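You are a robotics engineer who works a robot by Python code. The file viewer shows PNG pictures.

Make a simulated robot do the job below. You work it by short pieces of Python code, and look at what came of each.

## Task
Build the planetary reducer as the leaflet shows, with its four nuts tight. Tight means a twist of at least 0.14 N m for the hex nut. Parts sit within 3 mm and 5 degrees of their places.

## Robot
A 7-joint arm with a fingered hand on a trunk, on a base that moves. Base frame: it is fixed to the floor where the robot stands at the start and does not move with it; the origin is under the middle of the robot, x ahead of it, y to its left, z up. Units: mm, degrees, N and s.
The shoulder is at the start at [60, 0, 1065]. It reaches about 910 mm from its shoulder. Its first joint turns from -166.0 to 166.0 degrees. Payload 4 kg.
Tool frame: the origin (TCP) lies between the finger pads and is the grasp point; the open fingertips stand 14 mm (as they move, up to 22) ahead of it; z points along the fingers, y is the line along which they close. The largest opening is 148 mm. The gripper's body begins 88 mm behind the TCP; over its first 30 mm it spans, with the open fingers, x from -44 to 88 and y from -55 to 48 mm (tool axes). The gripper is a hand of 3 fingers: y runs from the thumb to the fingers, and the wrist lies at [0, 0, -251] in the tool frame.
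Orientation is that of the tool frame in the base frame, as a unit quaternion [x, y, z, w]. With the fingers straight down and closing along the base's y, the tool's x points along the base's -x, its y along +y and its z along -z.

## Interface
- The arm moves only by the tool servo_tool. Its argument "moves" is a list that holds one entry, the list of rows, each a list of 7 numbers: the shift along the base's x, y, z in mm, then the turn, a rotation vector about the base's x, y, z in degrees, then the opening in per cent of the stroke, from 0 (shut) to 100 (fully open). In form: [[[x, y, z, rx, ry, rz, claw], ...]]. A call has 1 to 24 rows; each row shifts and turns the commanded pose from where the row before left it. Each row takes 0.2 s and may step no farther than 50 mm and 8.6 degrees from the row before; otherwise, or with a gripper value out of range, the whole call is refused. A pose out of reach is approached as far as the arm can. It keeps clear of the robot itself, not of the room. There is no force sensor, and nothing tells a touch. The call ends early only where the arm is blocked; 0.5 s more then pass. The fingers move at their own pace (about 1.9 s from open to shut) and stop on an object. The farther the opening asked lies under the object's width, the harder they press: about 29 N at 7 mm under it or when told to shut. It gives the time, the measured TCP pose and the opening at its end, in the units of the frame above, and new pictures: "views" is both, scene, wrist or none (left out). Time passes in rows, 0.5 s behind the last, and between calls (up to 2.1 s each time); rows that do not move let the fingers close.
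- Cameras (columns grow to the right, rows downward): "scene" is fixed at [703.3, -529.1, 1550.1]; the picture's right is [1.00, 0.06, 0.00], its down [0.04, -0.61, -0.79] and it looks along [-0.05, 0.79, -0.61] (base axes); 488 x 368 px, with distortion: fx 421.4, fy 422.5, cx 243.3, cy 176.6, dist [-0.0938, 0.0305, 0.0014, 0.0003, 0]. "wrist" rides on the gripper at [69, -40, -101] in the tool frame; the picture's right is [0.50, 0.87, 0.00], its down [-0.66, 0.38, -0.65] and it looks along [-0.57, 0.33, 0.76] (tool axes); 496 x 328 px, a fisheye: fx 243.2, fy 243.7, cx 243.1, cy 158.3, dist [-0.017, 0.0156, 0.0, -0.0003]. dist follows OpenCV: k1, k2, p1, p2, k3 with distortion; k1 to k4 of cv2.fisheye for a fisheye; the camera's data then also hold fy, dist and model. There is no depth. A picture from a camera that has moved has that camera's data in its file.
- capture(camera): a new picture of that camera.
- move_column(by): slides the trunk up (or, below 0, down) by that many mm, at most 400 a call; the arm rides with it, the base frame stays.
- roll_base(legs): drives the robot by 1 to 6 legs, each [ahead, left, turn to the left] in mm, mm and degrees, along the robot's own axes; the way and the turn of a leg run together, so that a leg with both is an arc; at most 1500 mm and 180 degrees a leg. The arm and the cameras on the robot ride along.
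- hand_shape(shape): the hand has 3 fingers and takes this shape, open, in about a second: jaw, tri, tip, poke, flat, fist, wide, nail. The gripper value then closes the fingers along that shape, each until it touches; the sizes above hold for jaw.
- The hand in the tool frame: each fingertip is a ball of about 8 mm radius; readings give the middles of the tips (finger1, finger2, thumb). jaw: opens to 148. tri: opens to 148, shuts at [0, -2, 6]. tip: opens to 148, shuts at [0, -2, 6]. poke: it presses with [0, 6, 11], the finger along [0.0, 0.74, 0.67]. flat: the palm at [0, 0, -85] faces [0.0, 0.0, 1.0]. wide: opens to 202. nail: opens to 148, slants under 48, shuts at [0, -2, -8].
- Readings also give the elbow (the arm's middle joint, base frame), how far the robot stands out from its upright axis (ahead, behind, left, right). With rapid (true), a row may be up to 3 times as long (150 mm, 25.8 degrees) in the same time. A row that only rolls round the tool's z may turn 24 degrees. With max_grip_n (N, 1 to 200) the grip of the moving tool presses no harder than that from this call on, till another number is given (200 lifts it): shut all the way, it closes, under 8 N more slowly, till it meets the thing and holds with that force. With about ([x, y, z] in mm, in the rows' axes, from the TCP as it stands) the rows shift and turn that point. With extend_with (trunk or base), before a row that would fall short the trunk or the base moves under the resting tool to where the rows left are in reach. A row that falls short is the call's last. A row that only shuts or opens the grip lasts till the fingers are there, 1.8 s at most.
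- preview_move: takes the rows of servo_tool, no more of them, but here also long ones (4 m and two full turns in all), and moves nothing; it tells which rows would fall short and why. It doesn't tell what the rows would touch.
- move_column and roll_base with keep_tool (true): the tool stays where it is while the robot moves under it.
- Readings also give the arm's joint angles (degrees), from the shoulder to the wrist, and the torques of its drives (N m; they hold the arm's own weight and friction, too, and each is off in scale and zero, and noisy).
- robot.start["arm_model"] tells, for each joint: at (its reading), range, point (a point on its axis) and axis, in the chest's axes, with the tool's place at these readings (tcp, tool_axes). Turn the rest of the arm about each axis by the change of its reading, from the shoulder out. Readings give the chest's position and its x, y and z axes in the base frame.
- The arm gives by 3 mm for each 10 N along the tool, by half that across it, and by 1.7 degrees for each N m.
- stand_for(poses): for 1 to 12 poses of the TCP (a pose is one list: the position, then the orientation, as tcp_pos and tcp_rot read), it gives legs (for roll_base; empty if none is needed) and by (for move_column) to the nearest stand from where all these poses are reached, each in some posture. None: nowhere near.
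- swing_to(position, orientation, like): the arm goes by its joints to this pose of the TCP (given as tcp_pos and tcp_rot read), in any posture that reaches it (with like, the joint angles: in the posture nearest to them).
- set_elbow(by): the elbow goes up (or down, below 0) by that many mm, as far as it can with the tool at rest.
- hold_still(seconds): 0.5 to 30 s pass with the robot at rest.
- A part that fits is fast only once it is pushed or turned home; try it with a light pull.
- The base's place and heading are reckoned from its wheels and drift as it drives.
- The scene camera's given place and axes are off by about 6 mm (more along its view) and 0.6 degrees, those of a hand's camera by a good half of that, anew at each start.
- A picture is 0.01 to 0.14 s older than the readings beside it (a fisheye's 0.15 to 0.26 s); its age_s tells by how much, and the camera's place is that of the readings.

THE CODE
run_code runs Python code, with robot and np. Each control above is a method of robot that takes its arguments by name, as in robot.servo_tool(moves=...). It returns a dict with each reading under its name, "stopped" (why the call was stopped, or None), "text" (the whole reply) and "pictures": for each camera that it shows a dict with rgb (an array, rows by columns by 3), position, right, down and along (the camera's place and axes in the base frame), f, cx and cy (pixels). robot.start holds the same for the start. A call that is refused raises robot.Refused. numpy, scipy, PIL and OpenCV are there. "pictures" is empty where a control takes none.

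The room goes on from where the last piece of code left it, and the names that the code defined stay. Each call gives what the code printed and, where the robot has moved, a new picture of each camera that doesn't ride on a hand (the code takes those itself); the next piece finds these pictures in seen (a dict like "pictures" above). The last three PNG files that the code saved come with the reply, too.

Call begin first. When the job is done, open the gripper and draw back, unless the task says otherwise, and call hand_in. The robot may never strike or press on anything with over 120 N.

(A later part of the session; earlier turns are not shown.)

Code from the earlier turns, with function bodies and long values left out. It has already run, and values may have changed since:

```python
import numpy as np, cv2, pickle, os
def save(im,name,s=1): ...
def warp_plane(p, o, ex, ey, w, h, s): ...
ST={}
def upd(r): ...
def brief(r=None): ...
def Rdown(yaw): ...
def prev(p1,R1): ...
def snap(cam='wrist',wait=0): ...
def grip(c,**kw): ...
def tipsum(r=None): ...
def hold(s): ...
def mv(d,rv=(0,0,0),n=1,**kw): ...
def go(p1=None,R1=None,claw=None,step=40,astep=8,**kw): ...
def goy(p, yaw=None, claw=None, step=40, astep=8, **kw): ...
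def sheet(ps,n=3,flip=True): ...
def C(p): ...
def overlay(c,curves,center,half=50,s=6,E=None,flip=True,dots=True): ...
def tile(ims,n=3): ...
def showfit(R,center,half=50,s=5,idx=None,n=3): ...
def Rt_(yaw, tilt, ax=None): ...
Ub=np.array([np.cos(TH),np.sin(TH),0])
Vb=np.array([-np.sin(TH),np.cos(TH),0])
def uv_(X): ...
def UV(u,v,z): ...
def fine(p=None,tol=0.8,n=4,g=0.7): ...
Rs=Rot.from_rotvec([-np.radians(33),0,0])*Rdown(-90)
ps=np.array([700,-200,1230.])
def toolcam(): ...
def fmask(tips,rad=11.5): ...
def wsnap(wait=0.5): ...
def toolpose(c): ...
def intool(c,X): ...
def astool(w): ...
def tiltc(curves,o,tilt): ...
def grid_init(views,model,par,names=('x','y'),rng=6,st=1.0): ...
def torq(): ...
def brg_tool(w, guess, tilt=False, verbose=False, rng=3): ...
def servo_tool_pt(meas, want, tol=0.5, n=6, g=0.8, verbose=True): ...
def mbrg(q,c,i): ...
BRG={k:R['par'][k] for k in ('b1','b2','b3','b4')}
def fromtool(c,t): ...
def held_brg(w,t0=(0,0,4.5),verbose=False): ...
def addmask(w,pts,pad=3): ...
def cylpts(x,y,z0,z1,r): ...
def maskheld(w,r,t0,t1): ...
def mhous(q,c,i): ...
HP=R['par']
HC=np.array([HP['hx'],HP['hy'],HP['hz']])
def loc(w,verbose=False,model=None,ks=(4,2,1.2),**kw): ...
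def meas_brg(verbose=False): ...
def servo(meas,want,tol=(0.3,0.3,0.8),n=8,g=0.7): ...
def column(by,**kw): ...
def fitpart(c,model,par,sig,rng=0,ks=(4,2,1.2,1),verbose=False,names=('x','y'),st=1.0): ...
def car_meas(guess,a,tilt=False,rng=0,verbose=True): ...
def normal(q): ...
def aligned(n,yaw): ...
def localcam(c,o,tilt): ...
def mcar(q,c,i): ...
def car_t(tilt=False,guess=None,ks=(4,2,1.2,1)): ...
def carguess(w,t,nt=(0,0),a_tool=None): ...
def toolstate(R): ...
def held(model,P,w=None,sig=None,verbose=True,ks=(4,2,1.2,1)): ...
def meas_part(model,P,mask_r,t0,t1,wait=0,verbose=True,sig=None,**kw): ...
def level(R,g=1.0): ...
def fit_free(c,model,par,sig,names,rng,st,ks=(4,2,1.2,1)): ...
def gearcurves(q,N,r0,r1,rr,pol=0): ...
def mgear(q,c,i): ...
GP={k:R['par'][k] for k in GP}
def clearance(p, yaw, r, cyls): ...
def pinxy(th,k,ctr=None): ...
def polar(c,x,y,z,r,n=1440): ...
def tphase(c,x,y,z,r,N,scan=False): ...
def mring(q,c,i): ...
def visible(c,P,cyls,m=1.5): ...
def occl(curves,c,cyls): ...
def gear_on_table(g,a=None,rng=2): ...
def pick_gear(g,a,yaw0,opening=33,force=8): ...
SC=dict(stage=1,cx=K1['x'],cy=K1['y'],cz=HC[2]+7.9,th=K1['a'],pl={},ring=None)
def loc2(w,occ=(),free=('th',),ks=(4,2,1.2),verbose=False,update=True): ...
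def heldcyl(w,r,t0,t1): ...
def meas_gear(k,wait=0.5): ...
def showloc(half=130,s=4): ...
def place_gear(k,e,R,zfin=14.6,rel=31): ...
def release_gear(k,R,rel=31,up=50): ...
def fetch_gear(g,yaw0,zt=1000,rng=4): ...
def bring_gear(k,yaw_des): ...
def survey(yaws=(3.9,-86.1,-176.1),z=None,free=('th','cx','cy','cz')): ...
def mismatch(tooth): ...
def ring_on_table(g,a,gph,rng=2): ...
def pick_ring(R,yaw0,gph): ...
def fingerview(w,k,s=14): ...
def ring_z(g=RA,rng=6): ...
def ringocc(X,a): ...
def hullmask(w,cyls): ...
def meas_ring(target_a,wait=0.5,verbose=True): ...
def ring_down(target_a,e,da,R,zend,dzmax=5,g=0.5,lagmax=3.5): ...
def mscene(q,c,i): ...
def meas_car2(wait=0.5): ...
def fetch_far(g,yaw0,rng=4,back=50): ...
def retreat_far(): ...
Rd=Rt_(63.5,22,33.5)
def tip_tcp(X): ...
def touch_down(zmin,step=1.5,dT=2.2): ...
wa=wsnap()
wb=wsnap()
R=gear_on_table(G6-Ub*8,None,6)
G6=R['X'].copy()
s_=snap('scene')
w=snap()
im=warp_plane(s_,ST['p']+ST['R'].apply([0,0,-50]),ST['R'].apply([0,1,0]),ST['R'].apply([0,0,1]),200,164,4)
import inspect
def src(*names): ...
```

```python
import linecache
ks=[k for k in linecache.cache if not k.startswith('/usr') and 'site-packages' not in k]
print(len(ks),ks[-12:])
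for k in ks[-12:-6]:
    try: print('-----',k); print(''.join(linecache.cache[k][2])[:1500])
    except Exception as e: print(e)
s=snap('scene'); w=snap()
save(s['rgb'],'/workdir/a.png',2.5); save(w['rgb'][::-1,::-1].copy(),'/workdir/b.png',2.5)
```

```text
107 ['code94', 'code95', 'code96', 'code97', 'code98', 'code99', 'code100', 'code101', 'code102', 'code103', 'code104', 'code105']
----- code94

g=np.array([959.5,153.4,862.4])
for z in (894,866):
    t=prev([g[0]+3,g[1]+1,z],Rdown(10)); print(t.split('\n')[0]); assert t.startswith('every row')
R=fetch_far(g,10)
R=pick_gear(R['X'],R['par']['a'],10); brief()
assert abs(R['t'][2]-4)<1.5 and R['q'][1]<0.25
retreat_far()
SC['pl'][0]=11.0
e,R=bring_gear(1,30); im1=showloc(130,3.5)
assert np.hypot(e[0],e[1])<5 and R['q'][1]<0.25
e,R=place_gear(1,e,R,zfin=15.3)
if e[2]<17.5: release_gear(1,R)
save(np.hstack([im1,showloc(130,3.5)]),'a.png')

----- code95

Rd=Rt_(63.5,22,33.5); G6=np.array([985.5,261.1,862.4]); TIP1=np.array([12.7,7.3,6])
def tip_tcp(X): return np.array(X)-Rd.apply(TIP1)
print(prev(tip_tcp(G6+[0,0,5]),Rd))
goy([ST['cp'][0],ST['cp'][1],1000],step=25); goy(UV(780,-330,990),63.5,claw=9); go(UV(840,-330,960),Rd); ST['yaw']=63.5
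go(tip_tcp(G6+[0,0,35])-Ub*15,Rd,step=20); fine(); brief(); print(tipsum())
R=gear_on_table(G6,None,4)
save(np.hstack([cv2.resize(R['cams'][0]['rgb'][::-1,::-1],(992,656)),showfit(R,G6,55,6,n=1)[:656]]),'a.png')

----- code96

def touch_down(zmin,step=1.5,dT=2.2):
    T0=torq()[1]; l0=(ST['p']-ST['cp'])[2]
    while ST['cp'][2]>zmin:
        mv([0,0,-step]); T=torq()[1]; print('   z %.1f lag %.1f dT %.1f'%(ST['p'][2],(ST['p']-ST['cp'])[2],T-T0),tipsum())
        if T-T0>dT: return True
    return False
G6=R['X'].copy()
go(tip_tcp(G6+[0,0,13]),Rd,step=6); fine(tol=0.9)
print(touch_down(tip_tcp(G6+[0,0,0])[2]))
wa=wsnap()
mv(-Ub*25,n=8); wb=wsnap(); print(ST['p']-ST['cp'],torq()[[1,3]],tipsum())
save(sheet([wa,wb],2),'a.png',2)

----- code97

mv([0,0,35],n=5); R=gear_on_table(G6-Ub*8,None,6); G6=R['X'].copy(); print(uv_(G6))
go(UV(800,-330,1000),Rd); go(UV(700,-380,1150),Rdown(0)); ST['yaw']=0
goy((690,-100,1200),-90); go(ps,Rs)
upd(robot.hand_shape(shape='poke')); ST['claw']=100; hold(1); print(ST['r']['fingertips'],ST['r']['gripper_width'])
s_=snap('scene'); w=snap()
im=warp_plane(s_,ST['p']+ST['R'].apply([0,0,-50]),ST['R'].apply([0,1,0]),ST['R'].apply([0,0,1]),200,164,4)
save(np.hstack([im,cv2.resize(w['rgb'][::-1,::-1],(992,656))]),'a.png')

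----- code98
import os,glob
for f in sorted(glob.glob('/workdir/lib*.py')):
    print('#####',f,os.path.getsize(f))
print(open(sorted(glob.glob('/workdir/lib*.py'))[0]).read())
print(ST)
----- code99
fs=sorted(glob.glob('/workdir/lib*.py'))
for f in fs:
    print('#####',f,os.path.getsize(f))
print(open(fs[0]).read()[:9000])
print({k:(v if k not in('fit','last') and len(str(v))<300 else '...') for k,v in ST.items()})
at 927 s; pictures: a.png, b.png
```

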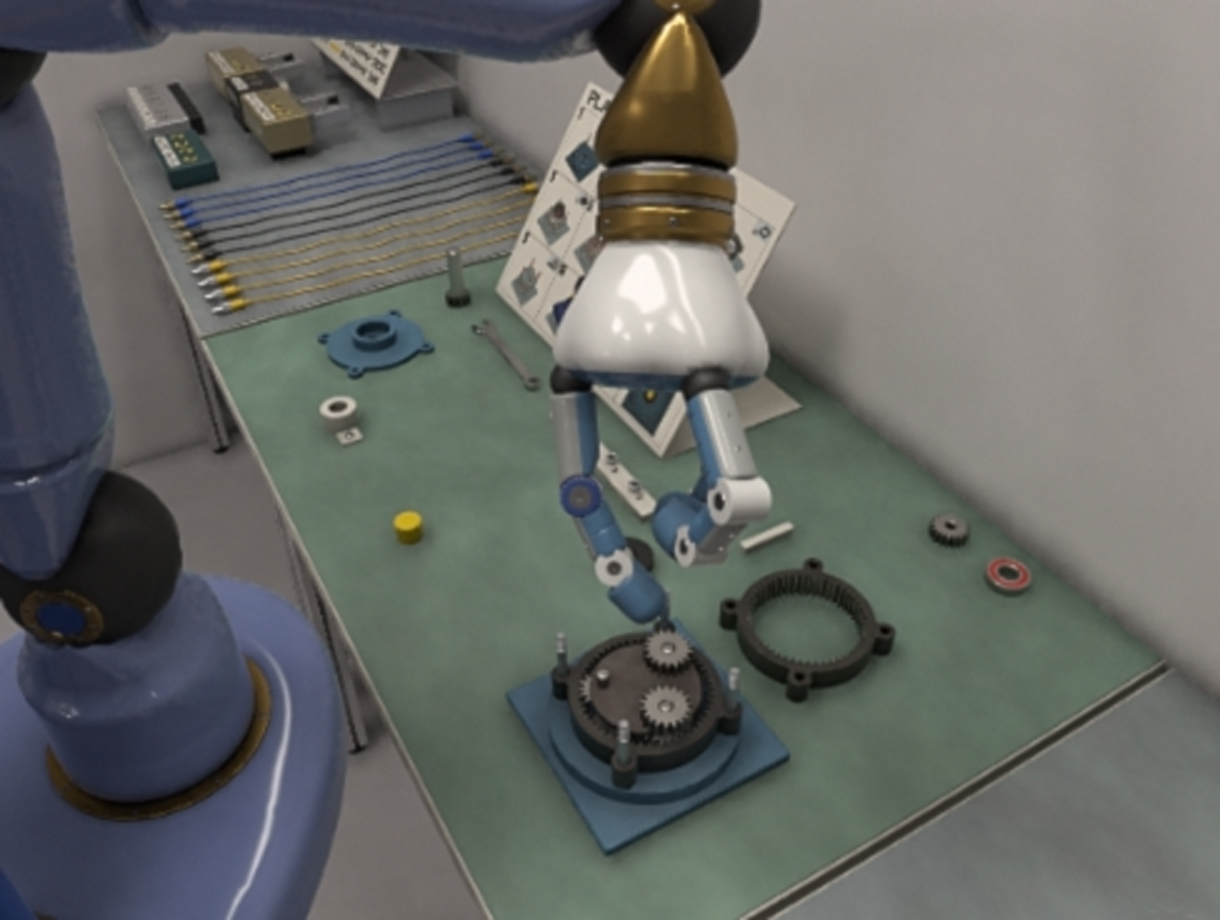

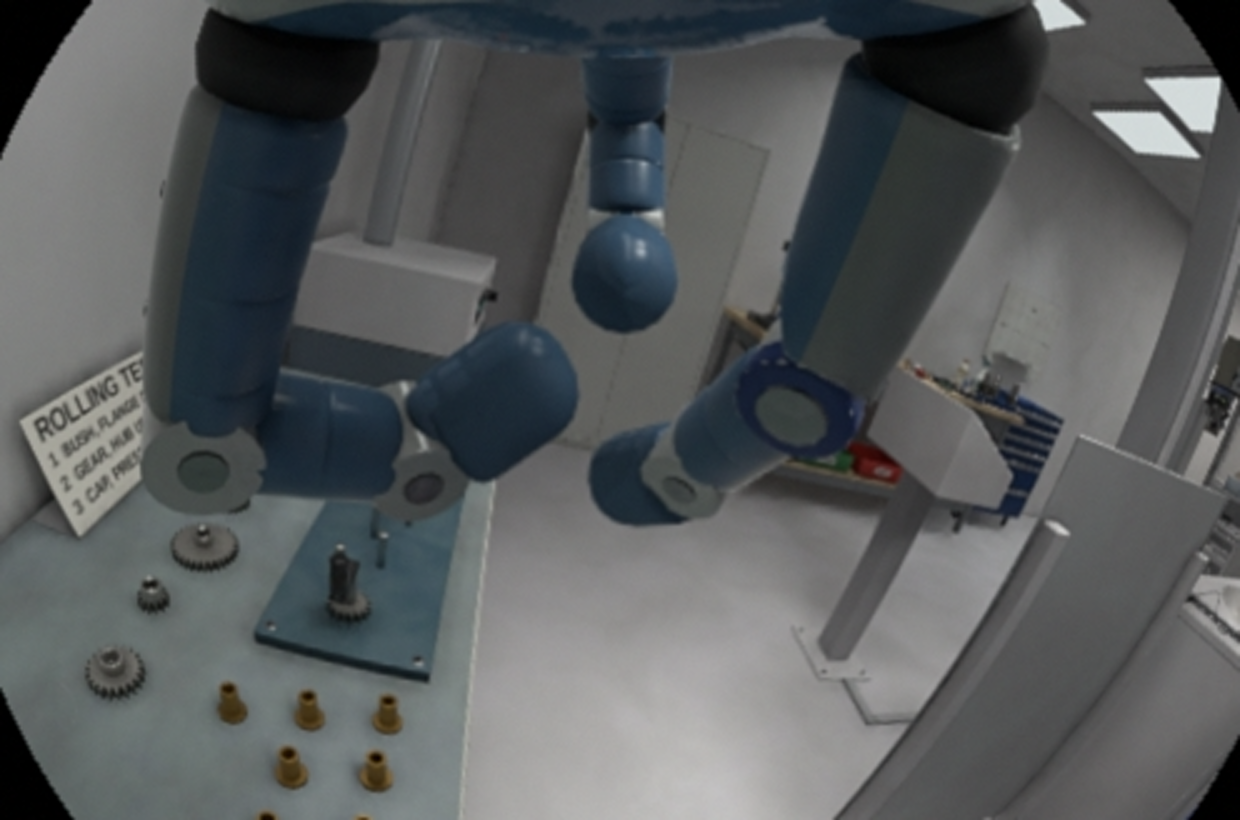

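```python
TIPP=np.array([0.7,0.2,6.])
SPH=[((0.7,0.2,6),8),((0,-9,-2.5),8.5),((0,-18,-11),10),((0,-26,-26),10),((0,-34,-41),12),((0,-36,-86),14),((16,10,-32),8),((-16,10,-32),8),((28,16,-22),10),((-28,16,-22),10),((49,28,-42),12),((-49,28,-42),12),((69,-40,-101),20),((0,-48,-110),5),((0,48,-100),5)]
def ptcp(X,R): return np.array(X)-R.apply(TIPP)
for al in (25,30,35):
    Rh=Rt_(-225,al,33.5)
    P=np.array([Rh.apply(np.array(s[0])-TIPP) for s in SPH]); r=np.array([s[1] for s in SPH])
    print(al,'wall ext',(P@Ub+r).round(0),'\n   low',(P[:,2]-r).round(0))
print(G6,uv_(G6))
go((690,-100,1200),Rdown(-90)); ST['yaw']=-90
goy(UV(700,-350,1080),-225); brief()
Rh=Rt_(-225,30,33.5)
print(prev(ptcp(UV(990,-326,858.5),Rh),Rh))
print(prev(ptcp(UV(968,-402,858.5),Rh),Rh))
```

```text
25 wall ext [  8.  13.  19.  20.  22.   7. -14. -20. -11. -21. -24. -42.  23.  -1. -82.] 
   low [ -8.   3.  13.  30.  45.  84.  24.  21.  11.   6.  24.  16.  99. 120.  71.]
30 wall ext [  8.  12.  17.  16.  17.  -1. -17. -22. -13. -22. -27. -44.  12. -12. -89.] 
   low [ -8.   3.  14.  30.  45.  83.  22.  18.   9.   4.  21.  11.  99. 119.  63.]
35 wall ext [  8.  11.  15.  13.  12. -10. -19. -24. -14. -23. -30. -46.   2. -23. -94.] 
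   low [ -8.   4.  14.  31.  46.  82.  19.  16.   7.   1.  17.   6.  98. 117.  55.]
[984.95 260.43 862.11] [ 965. -326.]
t 932.1 p [774.7, 94.3, 1079.7] q [0.923, -0.384, 0.002, 0.0] w 0.1 J [57.8, 20.5, -2.8, 90.8, 0.9, 68.6, 156.7] stop None
every row is in reach
fingertips at the last pose, as now bent (base frame): [[996.0, 246.0, 888.0], [974.0, 269.0, 884.0], [1007.0, 274.0, 857.0]]
every row is in reach
fingertips at the last pose, as now bent (base frame): [[1019.0, 170.0, 888.0], [998.0, 194.0, 884.0], [1030.0, 199.0, 857.0]]
at 932 s; pictures: scene
```

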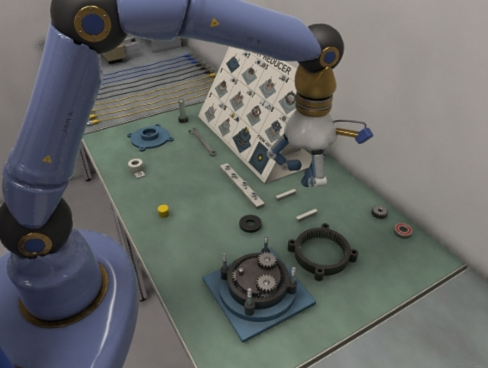

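```python
print([j['range'] for j in robot.start['arm_model']['joints']] if 'joints' in robot.start['arm_model'] else robot.start['arm_model'])
Rh=Rt_(-229,27,33.5)
go(ptcp(UV(860,-330,980),Rh),Rh,step=25); ST['yaw']=-229; brief()
go(ptcp(UV(945,-330,905),Rh),Rh,step=20); fine(); brief()
w=snap(wait=0.5); c=C(w)
save(w['rgb'][::-1,::-1].copy(),'/workdir/a.png',2.5)
im=warp_plane(c,UV(950,-350,848.7),-Vb,-Ub,240,200,5)
for u in range(860,1050,10):
    y=int((950-u+100)*5); cv2.line(im,(0,y),(25 if u%50 else 60,y),(255,255,0),1); cv2.putText(im,str(u),(62,y+4),0,0.4,(255,255,0),1)
save(im,'/workdir/b.png')
```

```text
{'at': [-9.75, -3.7, -5.57, 90.71, -0.36, 92.93, -85.88], 'range': [[-164.0, 164.0], [-84.0, 118.0], [-147.0, 147.0], [2.0, 147.0], [-164.0, 164.0], [-115.0, 115.0], [-172.0, 172.0]], 'point': [[60.0, -0.1, -161.7], [60.0, -0.1, 0.2], [53.6, -1.2, 101.0], [74.9, -1.1, 338.4], [176.1, 6.0, 380.3], [395.2, 22.0, 391.7], [395.2, 22.0, 321.7]], 'axis': [[0.0, 0.0001, -1.0], [-0.1693, 0.9856, 0.0001], [-0.0636, -0.011, 0.9979], [-0.0731, 0.9973, 0.0063], [0.996, 0.0727, 0.0518], [-0.0728, 0.9973, 0.0], [0.0007, 0.0, -1.0]], 'slides': [False, False, False, False, False, False, False], 'tcp': [395.3, 22.0, 141.0], 'tool_axes': [[-1.0, -0.001, -0.0007], [-0.001, 1.0, 0.0], [0.0007, 0.0, -1.0]]}
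t 934.2 p [895.9, 198.0, 983.9] q [0.885, -0.404, 0.121, -0.198] w 0.1 J [57.3, 35.0, 0.5, 90.3, 7.5, 28.4, 158.7] stop None
t 936.2 p [968.3, 245.7, 909.7] q [0.885, -0.403, 0.123, -0.198] w 0.1 J [54.8, 55.7, -1.6, 65.6, 8.3, 32.1, 159.9] stop None
at 937 s; pictures: scene, a.png, b.png
```

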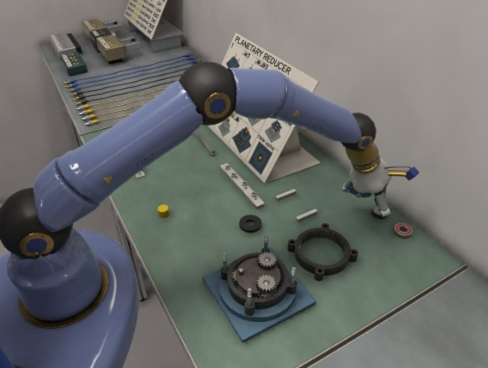

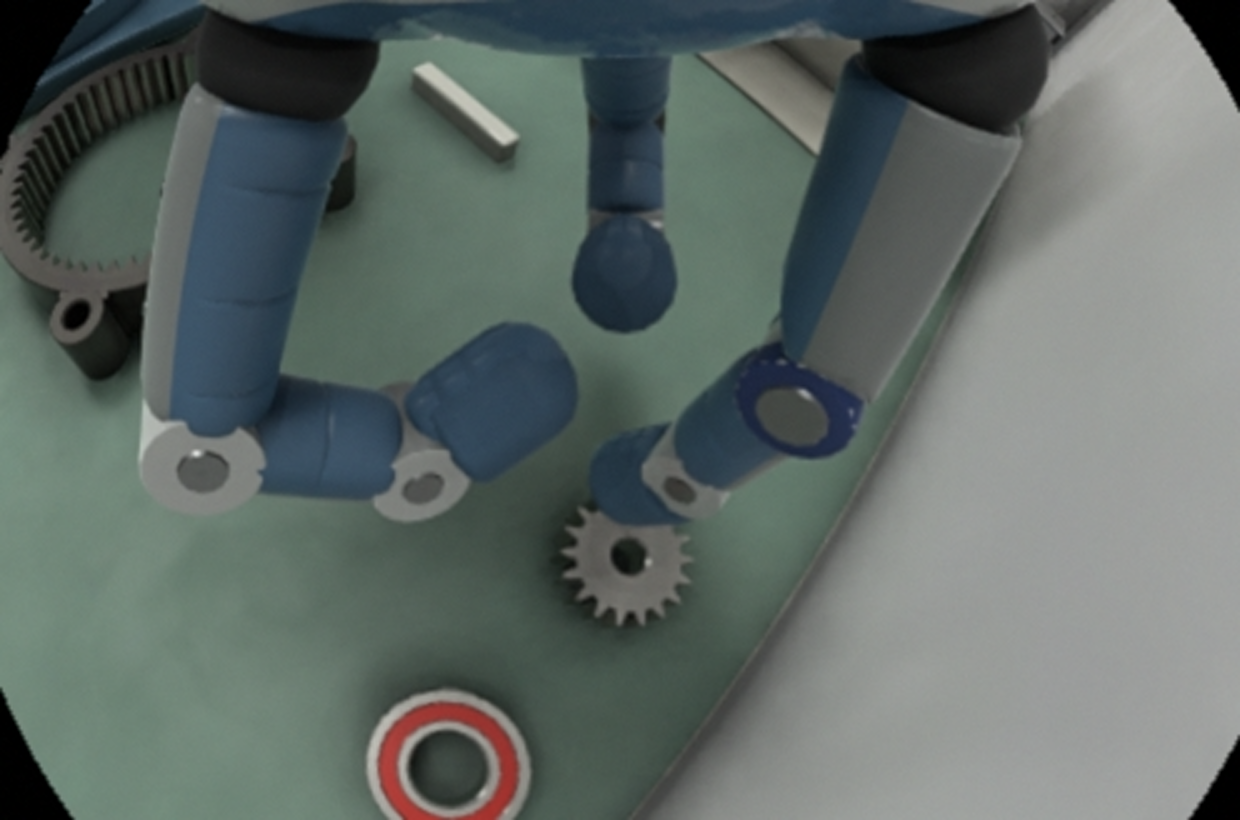

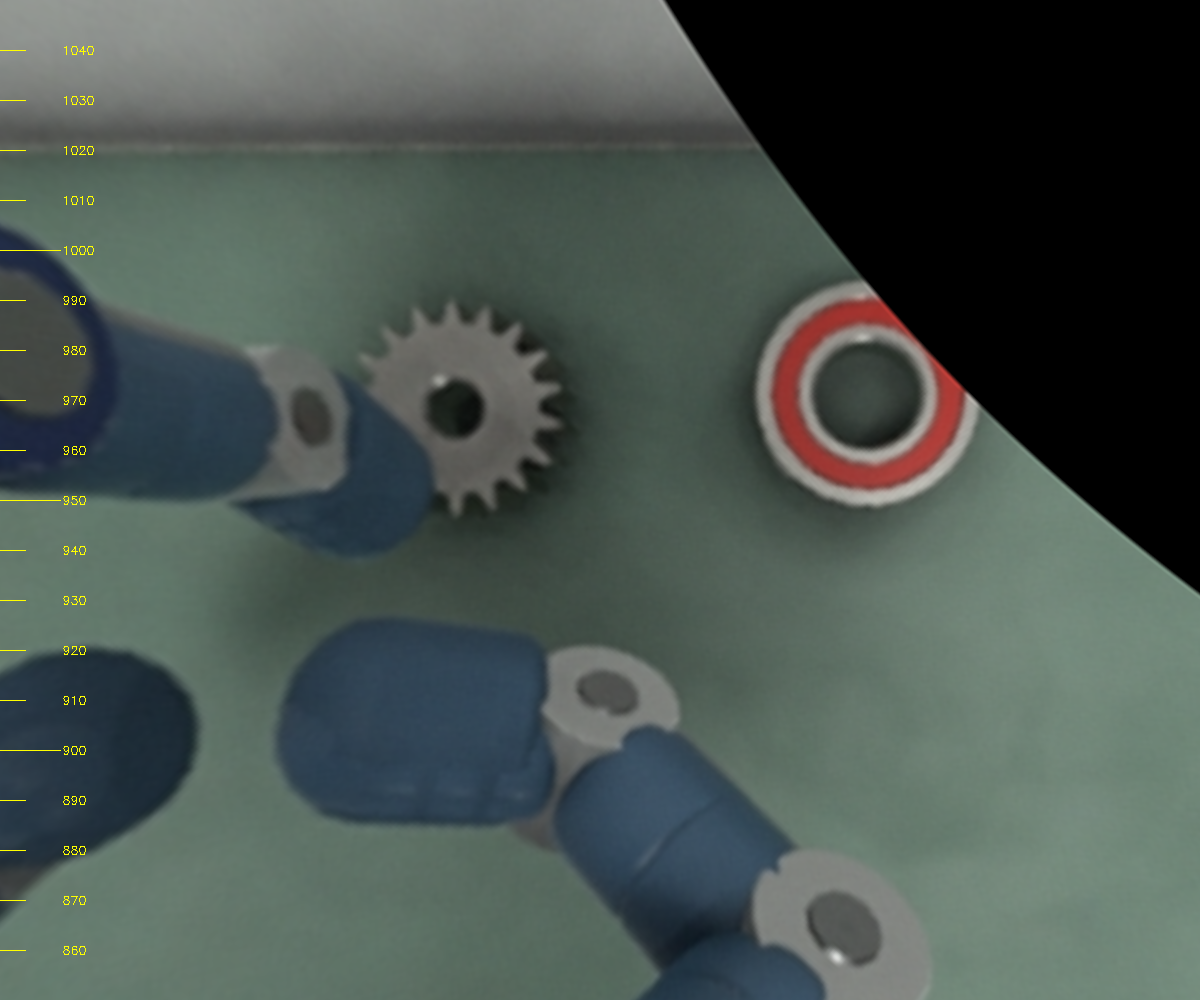

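```python
def gearpos(g,rng=3,verbose=True):
    w=snap(wait=0.5); w['mask']=pokemask()
    R=fitpart(w,mgear,dict(GP,x=g[0],y=g[1],z=g[2],a=10),dict(x=5,y=5,z=1,a=4),rng=(rng,rng,9),names=('x','y','a'),st=(1,1,2),ks=(2,1.5,1))
    tip=fromtool(R['cams'][0],TIPP); d=tip-R['X']
    if verbose: print('gear u,v %.1f %.1f z %.1f'%(R['X']@Ub,R['X']@Vb,R['X'][2]),'tip-gear %.1f %.1f %.1f'%(d@Ub,d@Vb,d[2]),R['q'],'lag',ST['p']-ST['cp'],torq()[[1,3]])
    return R
def pokemask():
    im=PM0.astype(int); m=(im[...,2]>im[...,1]+8)&(im[...,2]>im[...,0]+20)
    m=cv2.dilate(m.astype(np.uint8),np.ones((5,5),np.uint8))
    for (U,V,r) in [(685,485,48),(795,410,65),(420,485,52),(203,465,65)]:
        cv2.circle(m,(int(495-U/2.5),int(327-V/2.5)),int(r/2.5),1,-1)
    m[298:]=1; return m>0
PM0=w['rgb'].copy()
R=gearpos(G6); G6=R['X'].copy()
Rh=Rt_(-229,30,33.5)
go(ptcp(G6+Ub*20+[0,0,30],Rh),Rh,step=12); go(ptcp(G6+Ub*32.5+[0,0,14],Rh),step=6); fine(); brief()
R=gearpos(G6); im1=showfit(R,G6,70,5,n=1)
save(im1,'/workdir/a.png')
```

```text
gear u,v 966.1 -326.4 z 862.6 tip-gear -19.9 -4.2 42.0 (157, 0.1) lag [ 0.63  0.05 -0.29] [-19.49  -6.49]
t 941.7 p [1010.6, 278.6, 881.5] q [0.879, -0.401, 0.134, -0.221] w 0.1 J [54.0, 67.9, -2.5, 47.0, 9.2, 35.5, 161.0] stop None
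gear u,v 966.7 -326.0 z 862.2 tip-gear 33.3 -0.5 14.3 (44, 0.11) lag [ 0.46  0.65 -0.44] [-21.02  -6.78]
at 942 s; pictures: scene, a.png
```

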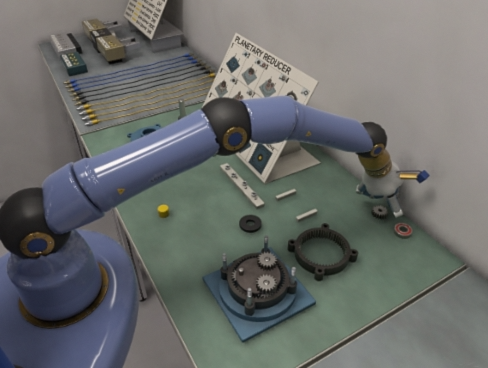

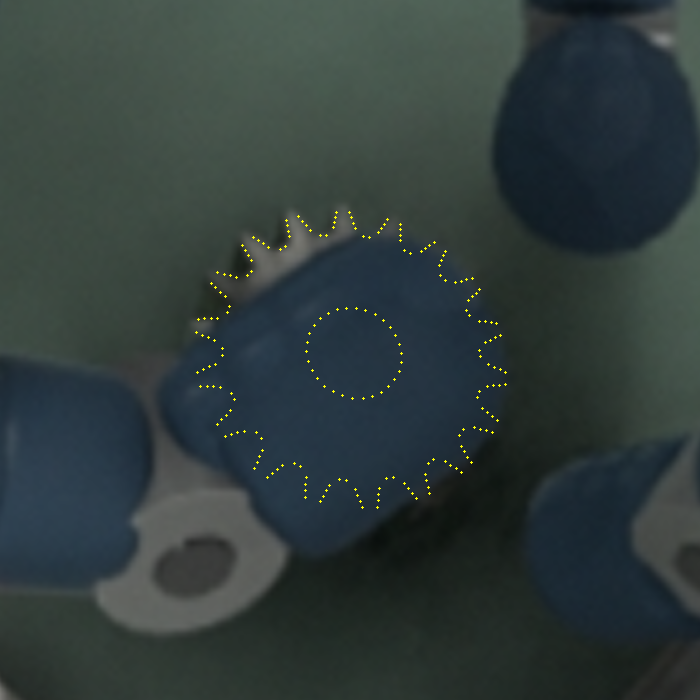

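```python
T0=torq()
for i in range(3):
    mv([0,0,-5.2],n=2); print(ST['p']-ST['cp'],torq()[[1,3]]-T0[[1,3]],tipsum())
wa=snap(wait=0.5)
mv(-Ub*25,n=8); wb=snap(wait=0.5); print(ST['p']-ST['cp'],torq()[[1,3]],tipsum())
s=snap('scene')
save(sheet([wa,wb],2),'/workdir/a.png',2)
save(overlay(s,[],G6,50,8),'/workdir/b.png')
```

```text
[-0.04  0.05  0.86] [-0.41 -0.01] w 0.1 r [19.2 18.5  0.7] z [-32.2 -32.1   6. ]
[-0.04  1.45  0.26] [-0.04 -0.05] w 0.1 r [19.2 18.5  0.7] z [-32.2 -32.1   6. ]
[-0.34 -0.65  1.66] [-0.09  0.03] w 0.1 r [19.2 18.5  0.7] z [-32.2 -32.1   6. ]
[ 0.81 -0.46  0.26] [-20.08  -6.55] w 0.1 r [19.2 18.5  0.7] z [-32.2 -32.1   6. ]
at 947 s; pictures: scene, a.png, b.png
```

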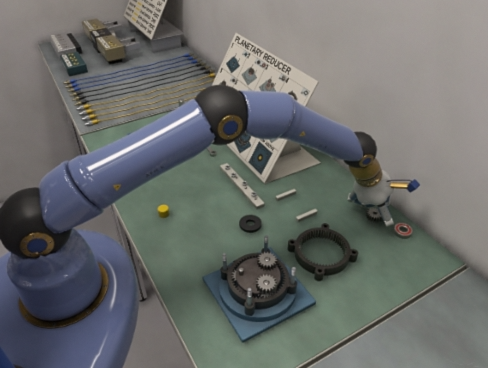

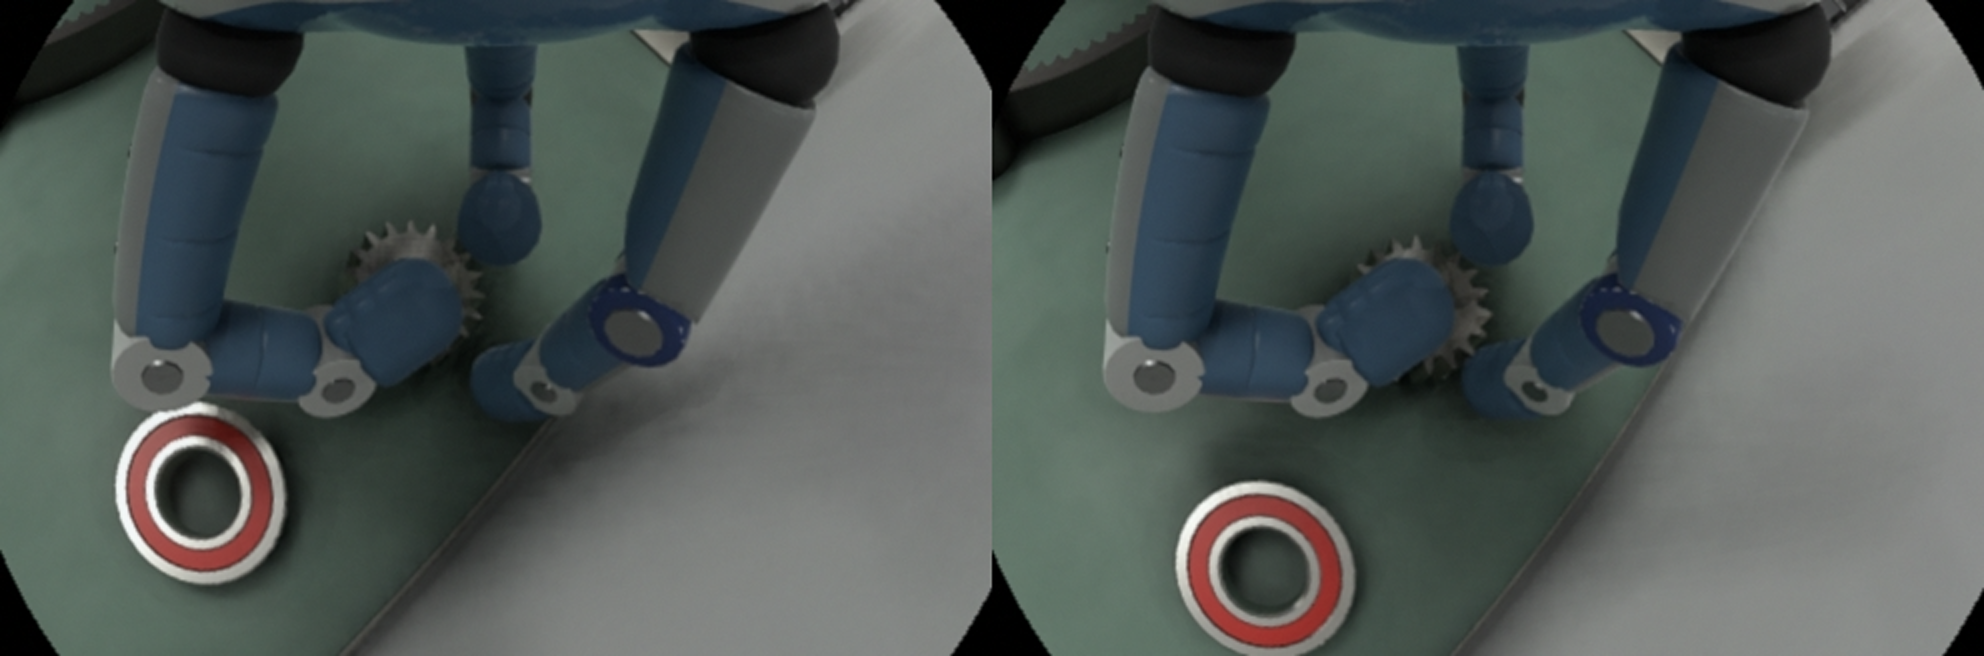

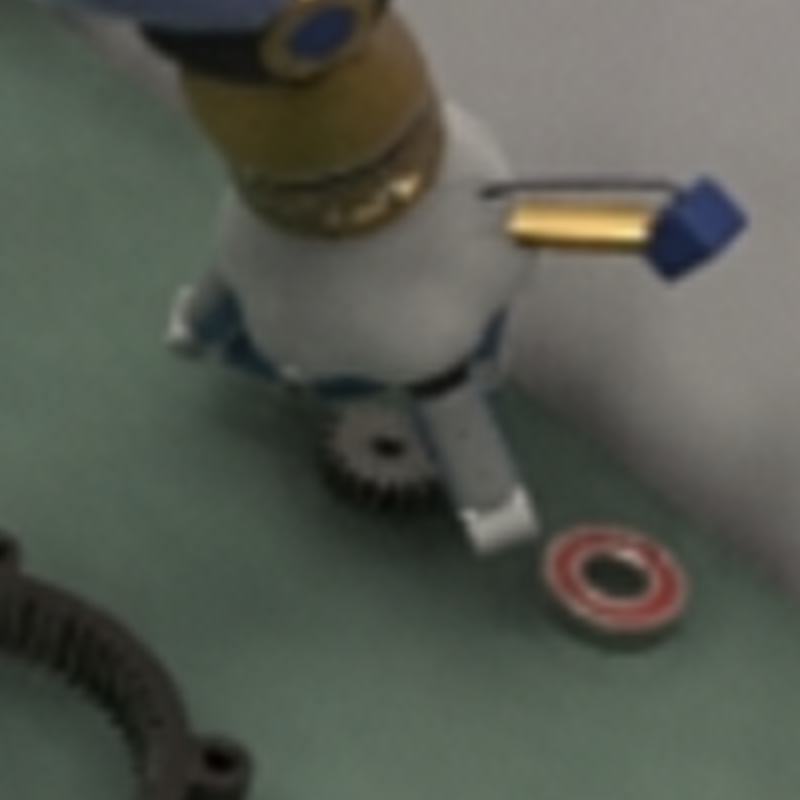

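```python
def tipw(): return ST['p']+ST['R'].apply(TIPP)
ims=[]
for i in range(3):
    g=tipw()-Ub*28; g[2]=862.4
    R=gearpos(g,4); d=tipw()-R['X']; lat=d@Vb
    ims.append(showfit(R,R['X'],60,4,n=1))
    if abs(lat)>12 or R['q'][1]>0.3: print('stop'); break
    mv(-Ub*24-Vb*np.clip(lat*1.3,-8,8),n=7)
g=tipw()-Ub*28; g[2]=862.4
R=gearpos(g,4); ims.append(showfit(R,R['X'],60,4,n=1))
save(tile(ims,4),'/workdir/a.png')
```

```text
gear u,v 947.4 -327.0 z 861.5 tip-gear 27.0 -0.2 -0.6 (117, 0.13) lag [ 0.81 -0.46  0.26] [-20.37  -6.35]
gear u,v 922.2 -326.8 z 862.0 tip-gear 26.7 0.7 -0.7 (119, 0.12) lag [-0.82 -0.35 -0.14] [-19.24  -6.22]
gear u,v 901.0 -329.4 z 861.7 tip-gear 25.9 2.4 0.0 (99, 0.14) lag [0.68 1.02 0.96] [-18.62  -5.89]
gear u,v 875.0 -333.1 z 861.7 tip-gear 26.3 1.6 -0.4 (110, 0.11) lag [-0.42  0.16  0.26] [-18.05  -5.71]
at 955 s; pictures: scene, a.png
```

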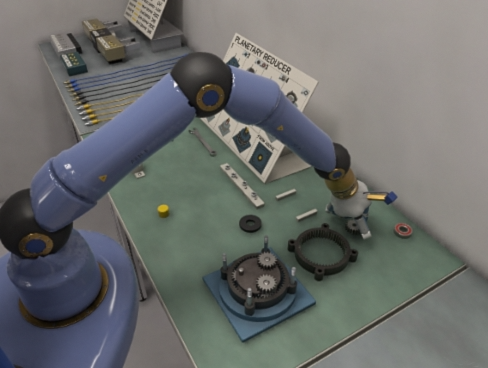

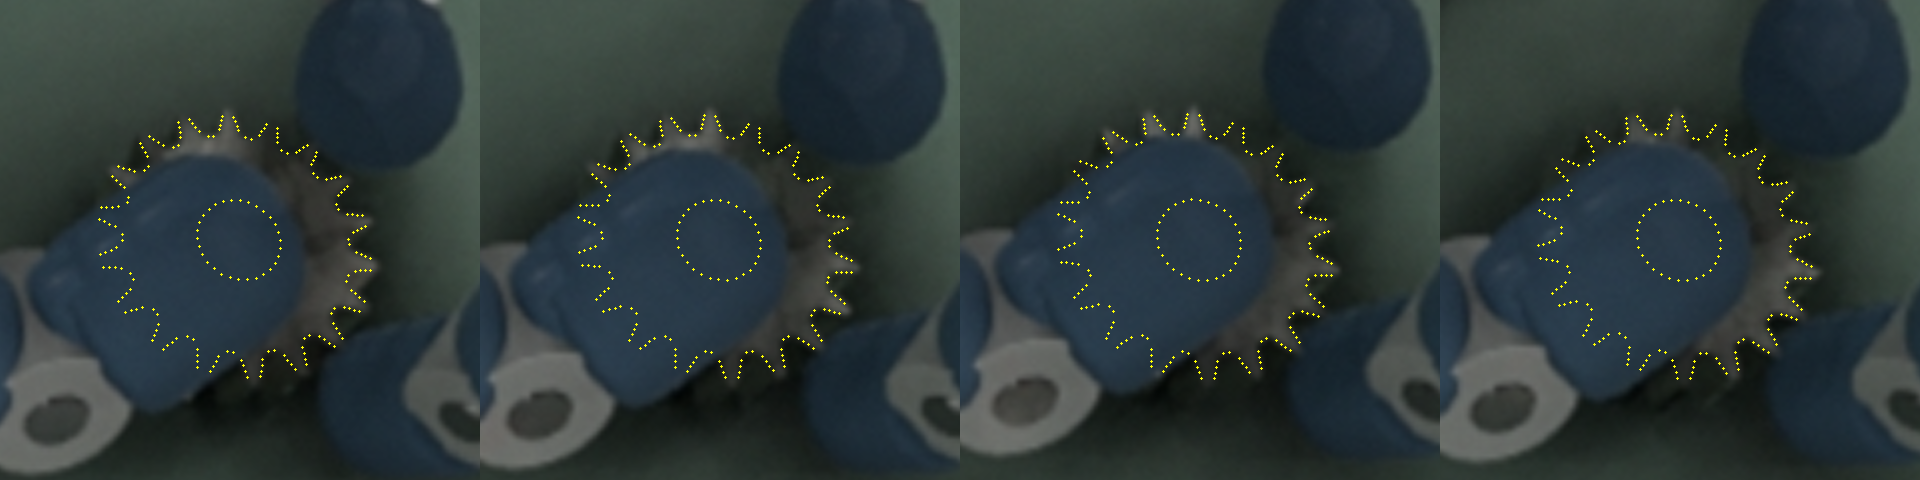

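```python
G6=R['X'].copy(); G6[2]=862.3
mv(Ub*5,n=2); mv([0,0,35],n=4)
B2=np.array([1029.2,198.9,860.4])
def brgpos(g,rng=3,verbose=True):
    w=snap(wait=0.5); w['mask']=pokemask()
    R=fitpart(w,mbrg,dict(BRG,x=g[0],y=g[1],z=g[2]),dict(x=5,y=5,z=2),rng=rng,ks=(2,1.5,1))
    tip=fromtool(R['cams'][0],TIPP); d=tip-R['X']; R['d']=d
    if verbose: print('brg u,v %.1f %.1f z %.1f'%(R['X']@Ub,R['X']@Vb,R['X'][2]),'tip-brg %.1f %.1f %.1f'%(d@Ub,d@Vb,d[2]),R['q'],'lag',ST['p']-ST['cp'],torq()[[1,3]])
    return R
Rh=Rt_(-232,32,33.5)
go(ptcp(B2+[0,0,35],Rh),Rh,step=20); ST['yaw']=-232; brief()
R=brgpos(B2,4); B2=R['X'].copy()
mv([-R['d'][0],-R['d'][1],14-R['d'][2]],n=4); R=brgpos(B2)
for i in range(3):
    if np.hypot(*R['d'][:2])<0.8: break
    mv([-0.6*R['d'][0],-0.6*R['d'][1],0]); R=brgpos(B2)
save(showfit(R,R['X'],70,6,n=1),'/workdir/a.png')
```

```text
t 958.3 p [1023.6, 196.9, 901.9] q [0.865, -0.421, 0.137, -0.238] w 0.1 J [62.4, 60.0, -0.2, 60.2, 15.5, 29.6, 150.4] stop None
brg u,v 968.7 -403.0 z 860.7 tip-brg -3.2 0.8 35.9 (134, 0.26) lag [-2.66 -1.11  1.24] [-20.55  -6.43]
brg u,v 969.7 -402.6 z 862.2 tip-brg 1.7 -0.6 12.3 (94, 0.28) lag [-0.01  0.2   0.93] [-20.79  -6.59]
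brg u,v 969.5 -402.9 z 861.5 tip-brg 0.9 -0.2 13.3 (100, 0.18) lag [-0.29 -0.43  1.03] [-20.17  -6.71]
brg u,v 969.6 -402.9 z 861.5 tip-brg 0.9 -0.2 13.3 (99, 0.21) lag [ 0.31 -0.12  1.13] [-20.29  -6.61]
brg u,v 969.5 -402.9 z 861.5 tip-brg 0.9 -0.2 13.4 (100, 0.2) lag [ 0.82 -0.02  1.13] [-20.57  -6.54]
at 963 s; pictures: scene, a.png
```

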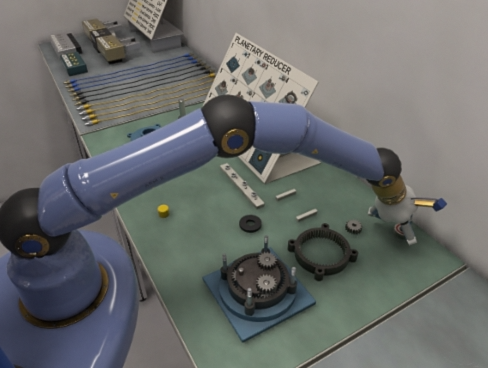

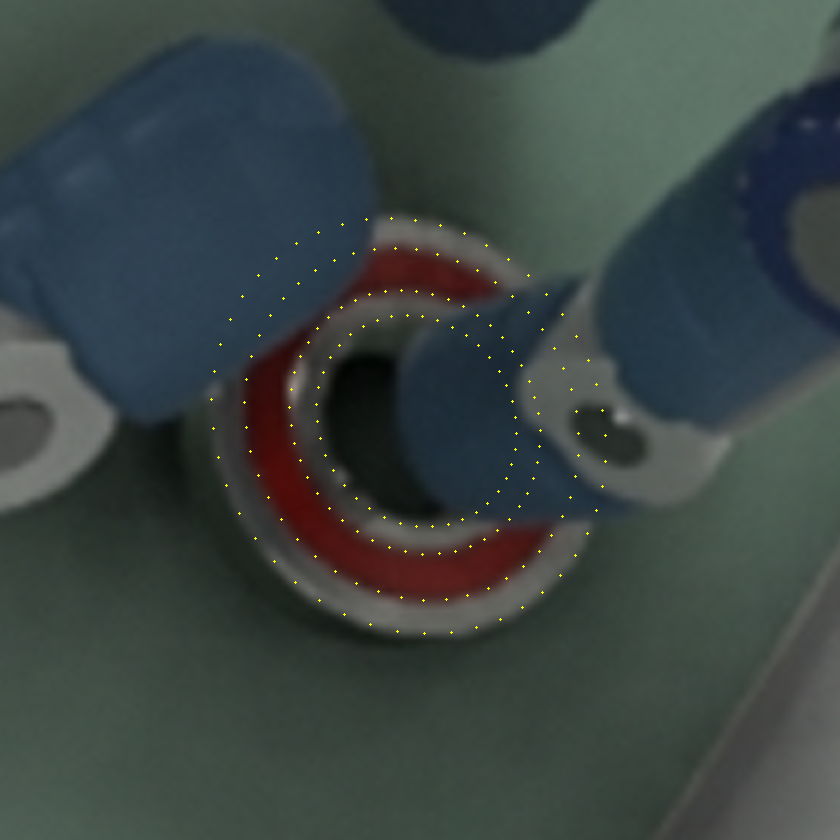

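```python
T0=torq(); mv(-Ub*0.7)
for i in range(4):
    mv([0,0,-3.6],n=1); lag=ST['p']-ST['cp']; print(tipw(),lag,torq()[[1,3]]-T0[[1,3]],tipsum())
    if lag[2]>3: break
R=brgpos(B2); im1=showfit(R,R['X'],70,5,n=1)
mv(-Ub*25,n=8); g=tipw()-Ub*(-2); g[2]=860.8
R=brgpos(g,4)
save(np.hstack([im1,showfit(R,R['X'],70,5,n=1)]),'/workdir/a.png')
```

```text
[1028.52  198.72  871.93] [-1.19 -0.23  2.03] [0.   0.05] w 0.1 r [19.2 18.5  0.8] z [-32.2 -32.1   5.1]
[1029.75  199.23  867.05] [0.01 0.27 0.73] [ 0.32 -0.43] w 0.1 r [19.2 18.5  0.8] z [-32.2 -32.1   5.1]
[1030.25  198.43  863.15] [ 0.51 -0.53  0.43] [0.21 0.18] w 0.1 r [19.2 18.5  0.8] z [-32.2 -32.1   5.1]
[1029.05  198.53  859.45] [-0.69 -0.43  0.33] [ 0.5  -0.37] w 0.1 r [19.2 18.5  0.8] z [-32.2 -32.1   5.1]
brg u,v 969.4 -403.1 z 861.3 tip-brg -1.5 0.1 -1.8 (105, 0.23) lag [-0.69 -0.33  0.33] [-20.52  -6.55]
brg u,v 946.5 -401.6 z 859.5 tip-brg -3.5 -0.6 -0.2 (99, 0.22) lag [-0.75  0.47 -0.47] [-19.39  -6.16]
at 969 s; pictures: scene, a.png
```

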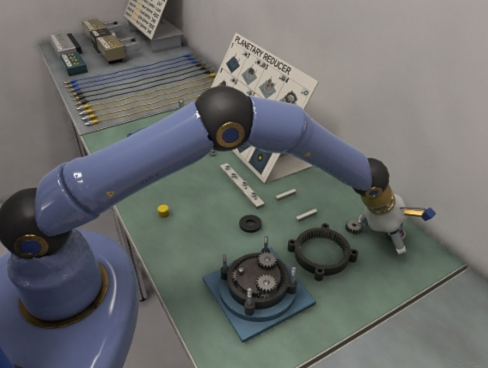

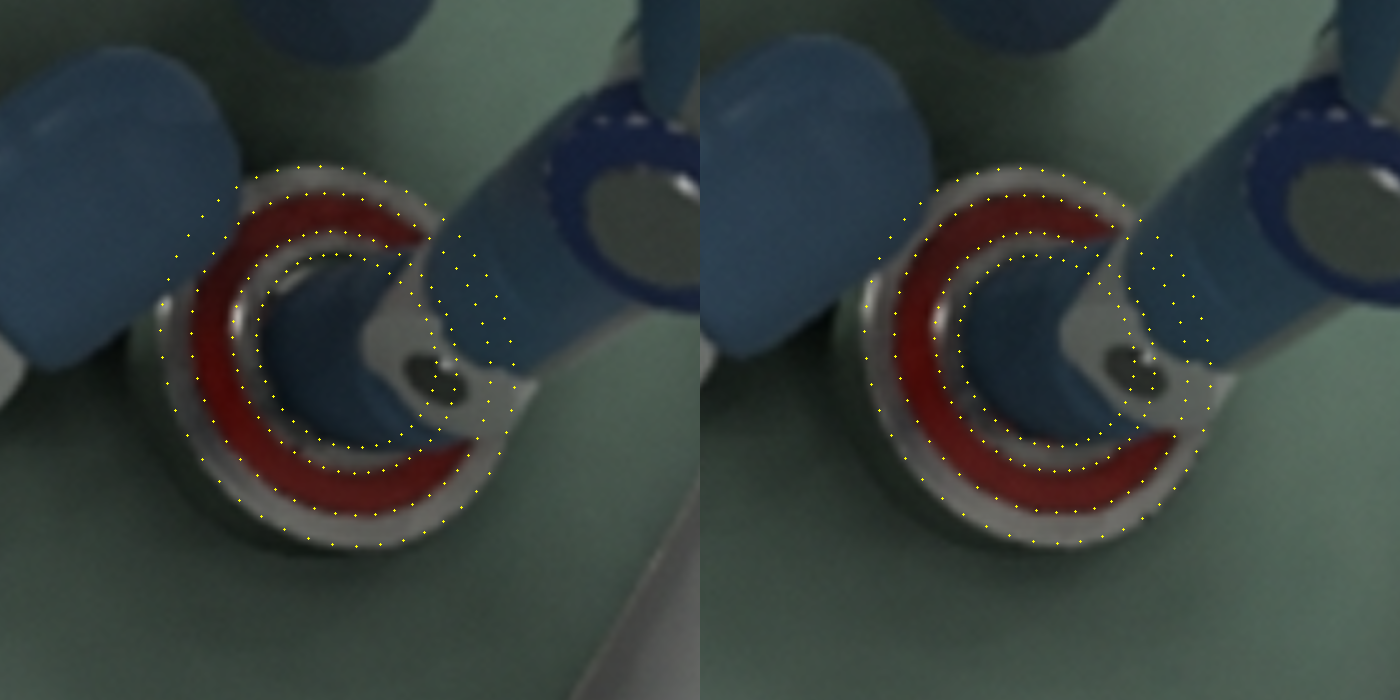

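```python
tz=(ST['cp']+ST['cR'].apply(TIPP))[2]+0.5
for (u,al) in ((915,27),(890,23),(872,20)):
    Rh=Rt_(-232,al,33.5)
    go(ptcp(UV(u,-402,tz),Rh),Rh,step=4,astep=1)
    g=tipw()+Ub*3; g[2]=860.5; R=brgpos(g,3)
im1=showfit(R,R['X'],70,5,n=1); B2=R['X'].copy()
mv(Ub*2.5); mv([0,0,16]+Ub*4,n=4); mv([0,0,25],n=3)
R=brgpos(B2,3); B2=R['X'].copy()
save(np.hstack([im1,showfit(R,R['X'],70,5,n=1)]),'/workdir/a.png')
```

```text
brg u,v 916.6 -402.4 z 861.0 tip-brg -3.0 -0.5 -1.0 (98, 0.2) lag [-1.03 -1.16  0.18] [-18.84  -6.14]
brg u,v 892.6 -402.3 z 861.7 tip-brg -2.9 -0.3 -1.7 (100, 0.2) lag [-0.9  -0.48  0.21] [-18.54  -6.03]
brg u,v 874.9 -401.6 z 860.9 tip-brg -2.6 -0.6 -0.6 (99, 0.23) lag [-0.04  0.3   0.9 ] [-18.32  -6.25]
brg u,v 875.3 -401.0 z 861.0 tip-brg 2.5 1.1 41.0 (150, 0.14) lag [-1.56  1.71  1.8 ] [-18.2  -6.3]
at 979 s; pictures: scene, a.png
```

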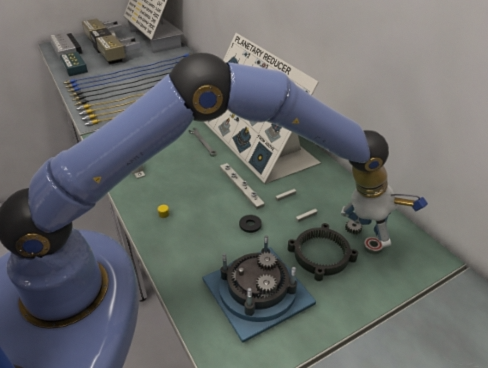

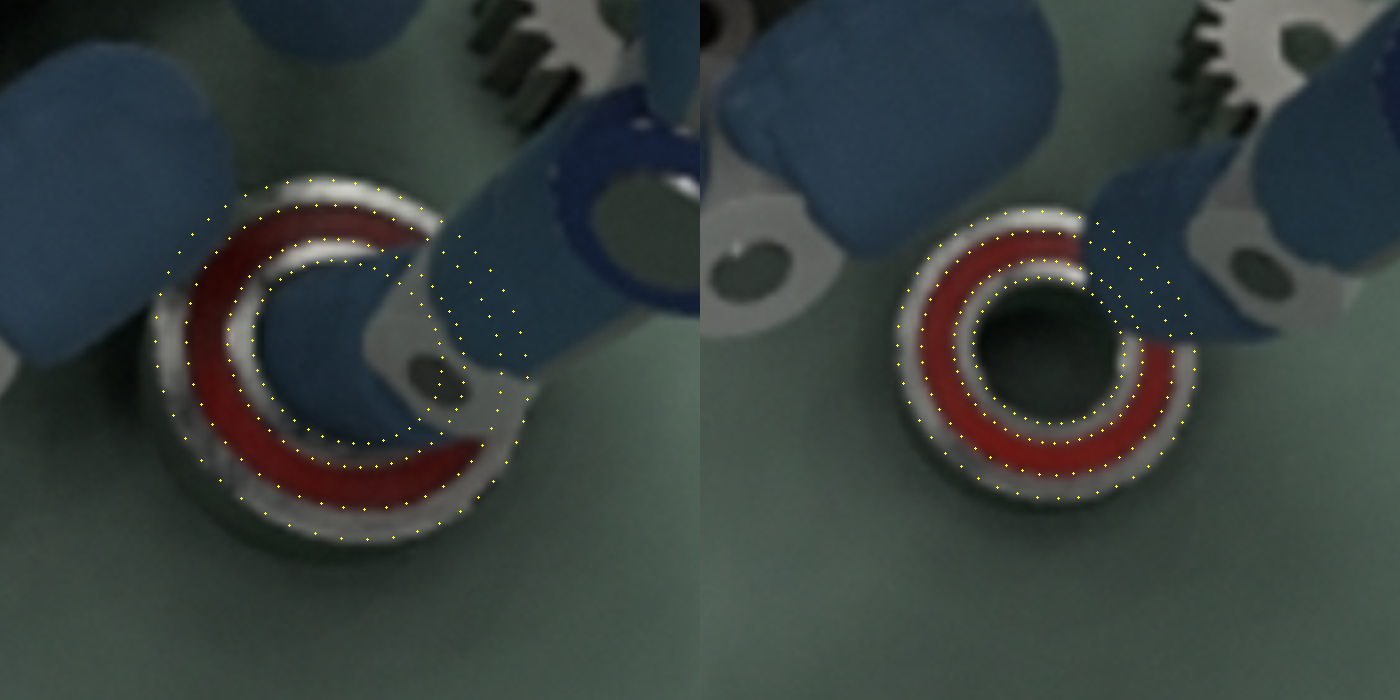

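```python
B2[2]=860.5
go(UV(800,-380,1000),Rdown(-232),step=25); ST['yaw']=-232
goy(UV(700,-370,1040),-176.1)
upd(robot.hand_shape(shape='tri')); ST['claw']=100; grip(90); print(tipsum())
R=survey((-176.1,-86.1,3.9)); print(SC); print('mm',mismatch(HP['ha']+2.66),mismatch(HP['ha']+90+2.66),mismatch(HP['ha']+180+2.66),mismatch(HP['ha']+270+2.66))
save(showfit(R,HC+[0,0,40],110,3),'/workdir/a.png')
```

```text
w 131.0 r [74.  73.6 74.1] z [6.2 5.7 6.3]
th=-59.86(0.15) cx=693.32(0.03) cy=4.16(0.04) cz=909.09(0.08) f0=10.62(0.06) dx0=-0.00(0.08) dy0=-0.14(0.08) dz0=1.05(0.09) f1=9.84(0.05) dx1=0.32(0.09) dy1=-0.15(0.07) dz1=0.97(0.09)
 n/med: 1245/0.15 1167/0.15 1180/0.18
{'stage': 2, 'cx': np.float64(693.3167972070418), 'cy': np.float64(4.15696675314101), 'cz': np.float64(909.0863715818746), 'th': np.float64(-59.86282190367703), 'pl': {0: np.float64(10.622449988416621), 1: np.float64(9.837301011827726)}, 'ring': {'x': np.float64(693.5128259934718), 'y': np.float64(5.632455611236337), 'z': np.float64(903.1136163664542), 'a': np.float64(-11.216387540426535), 'g': 4.43}, 'gc': {0: array([709.88, -24.52]), 1: array([710.07,  32.63])}, 'want': 11.2}
mm [-0.87 -1.55] [0.7  0.02] [2.27 1.59] [-2.44 -3.12]
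at 994 s; pictures: scene, a.png
```

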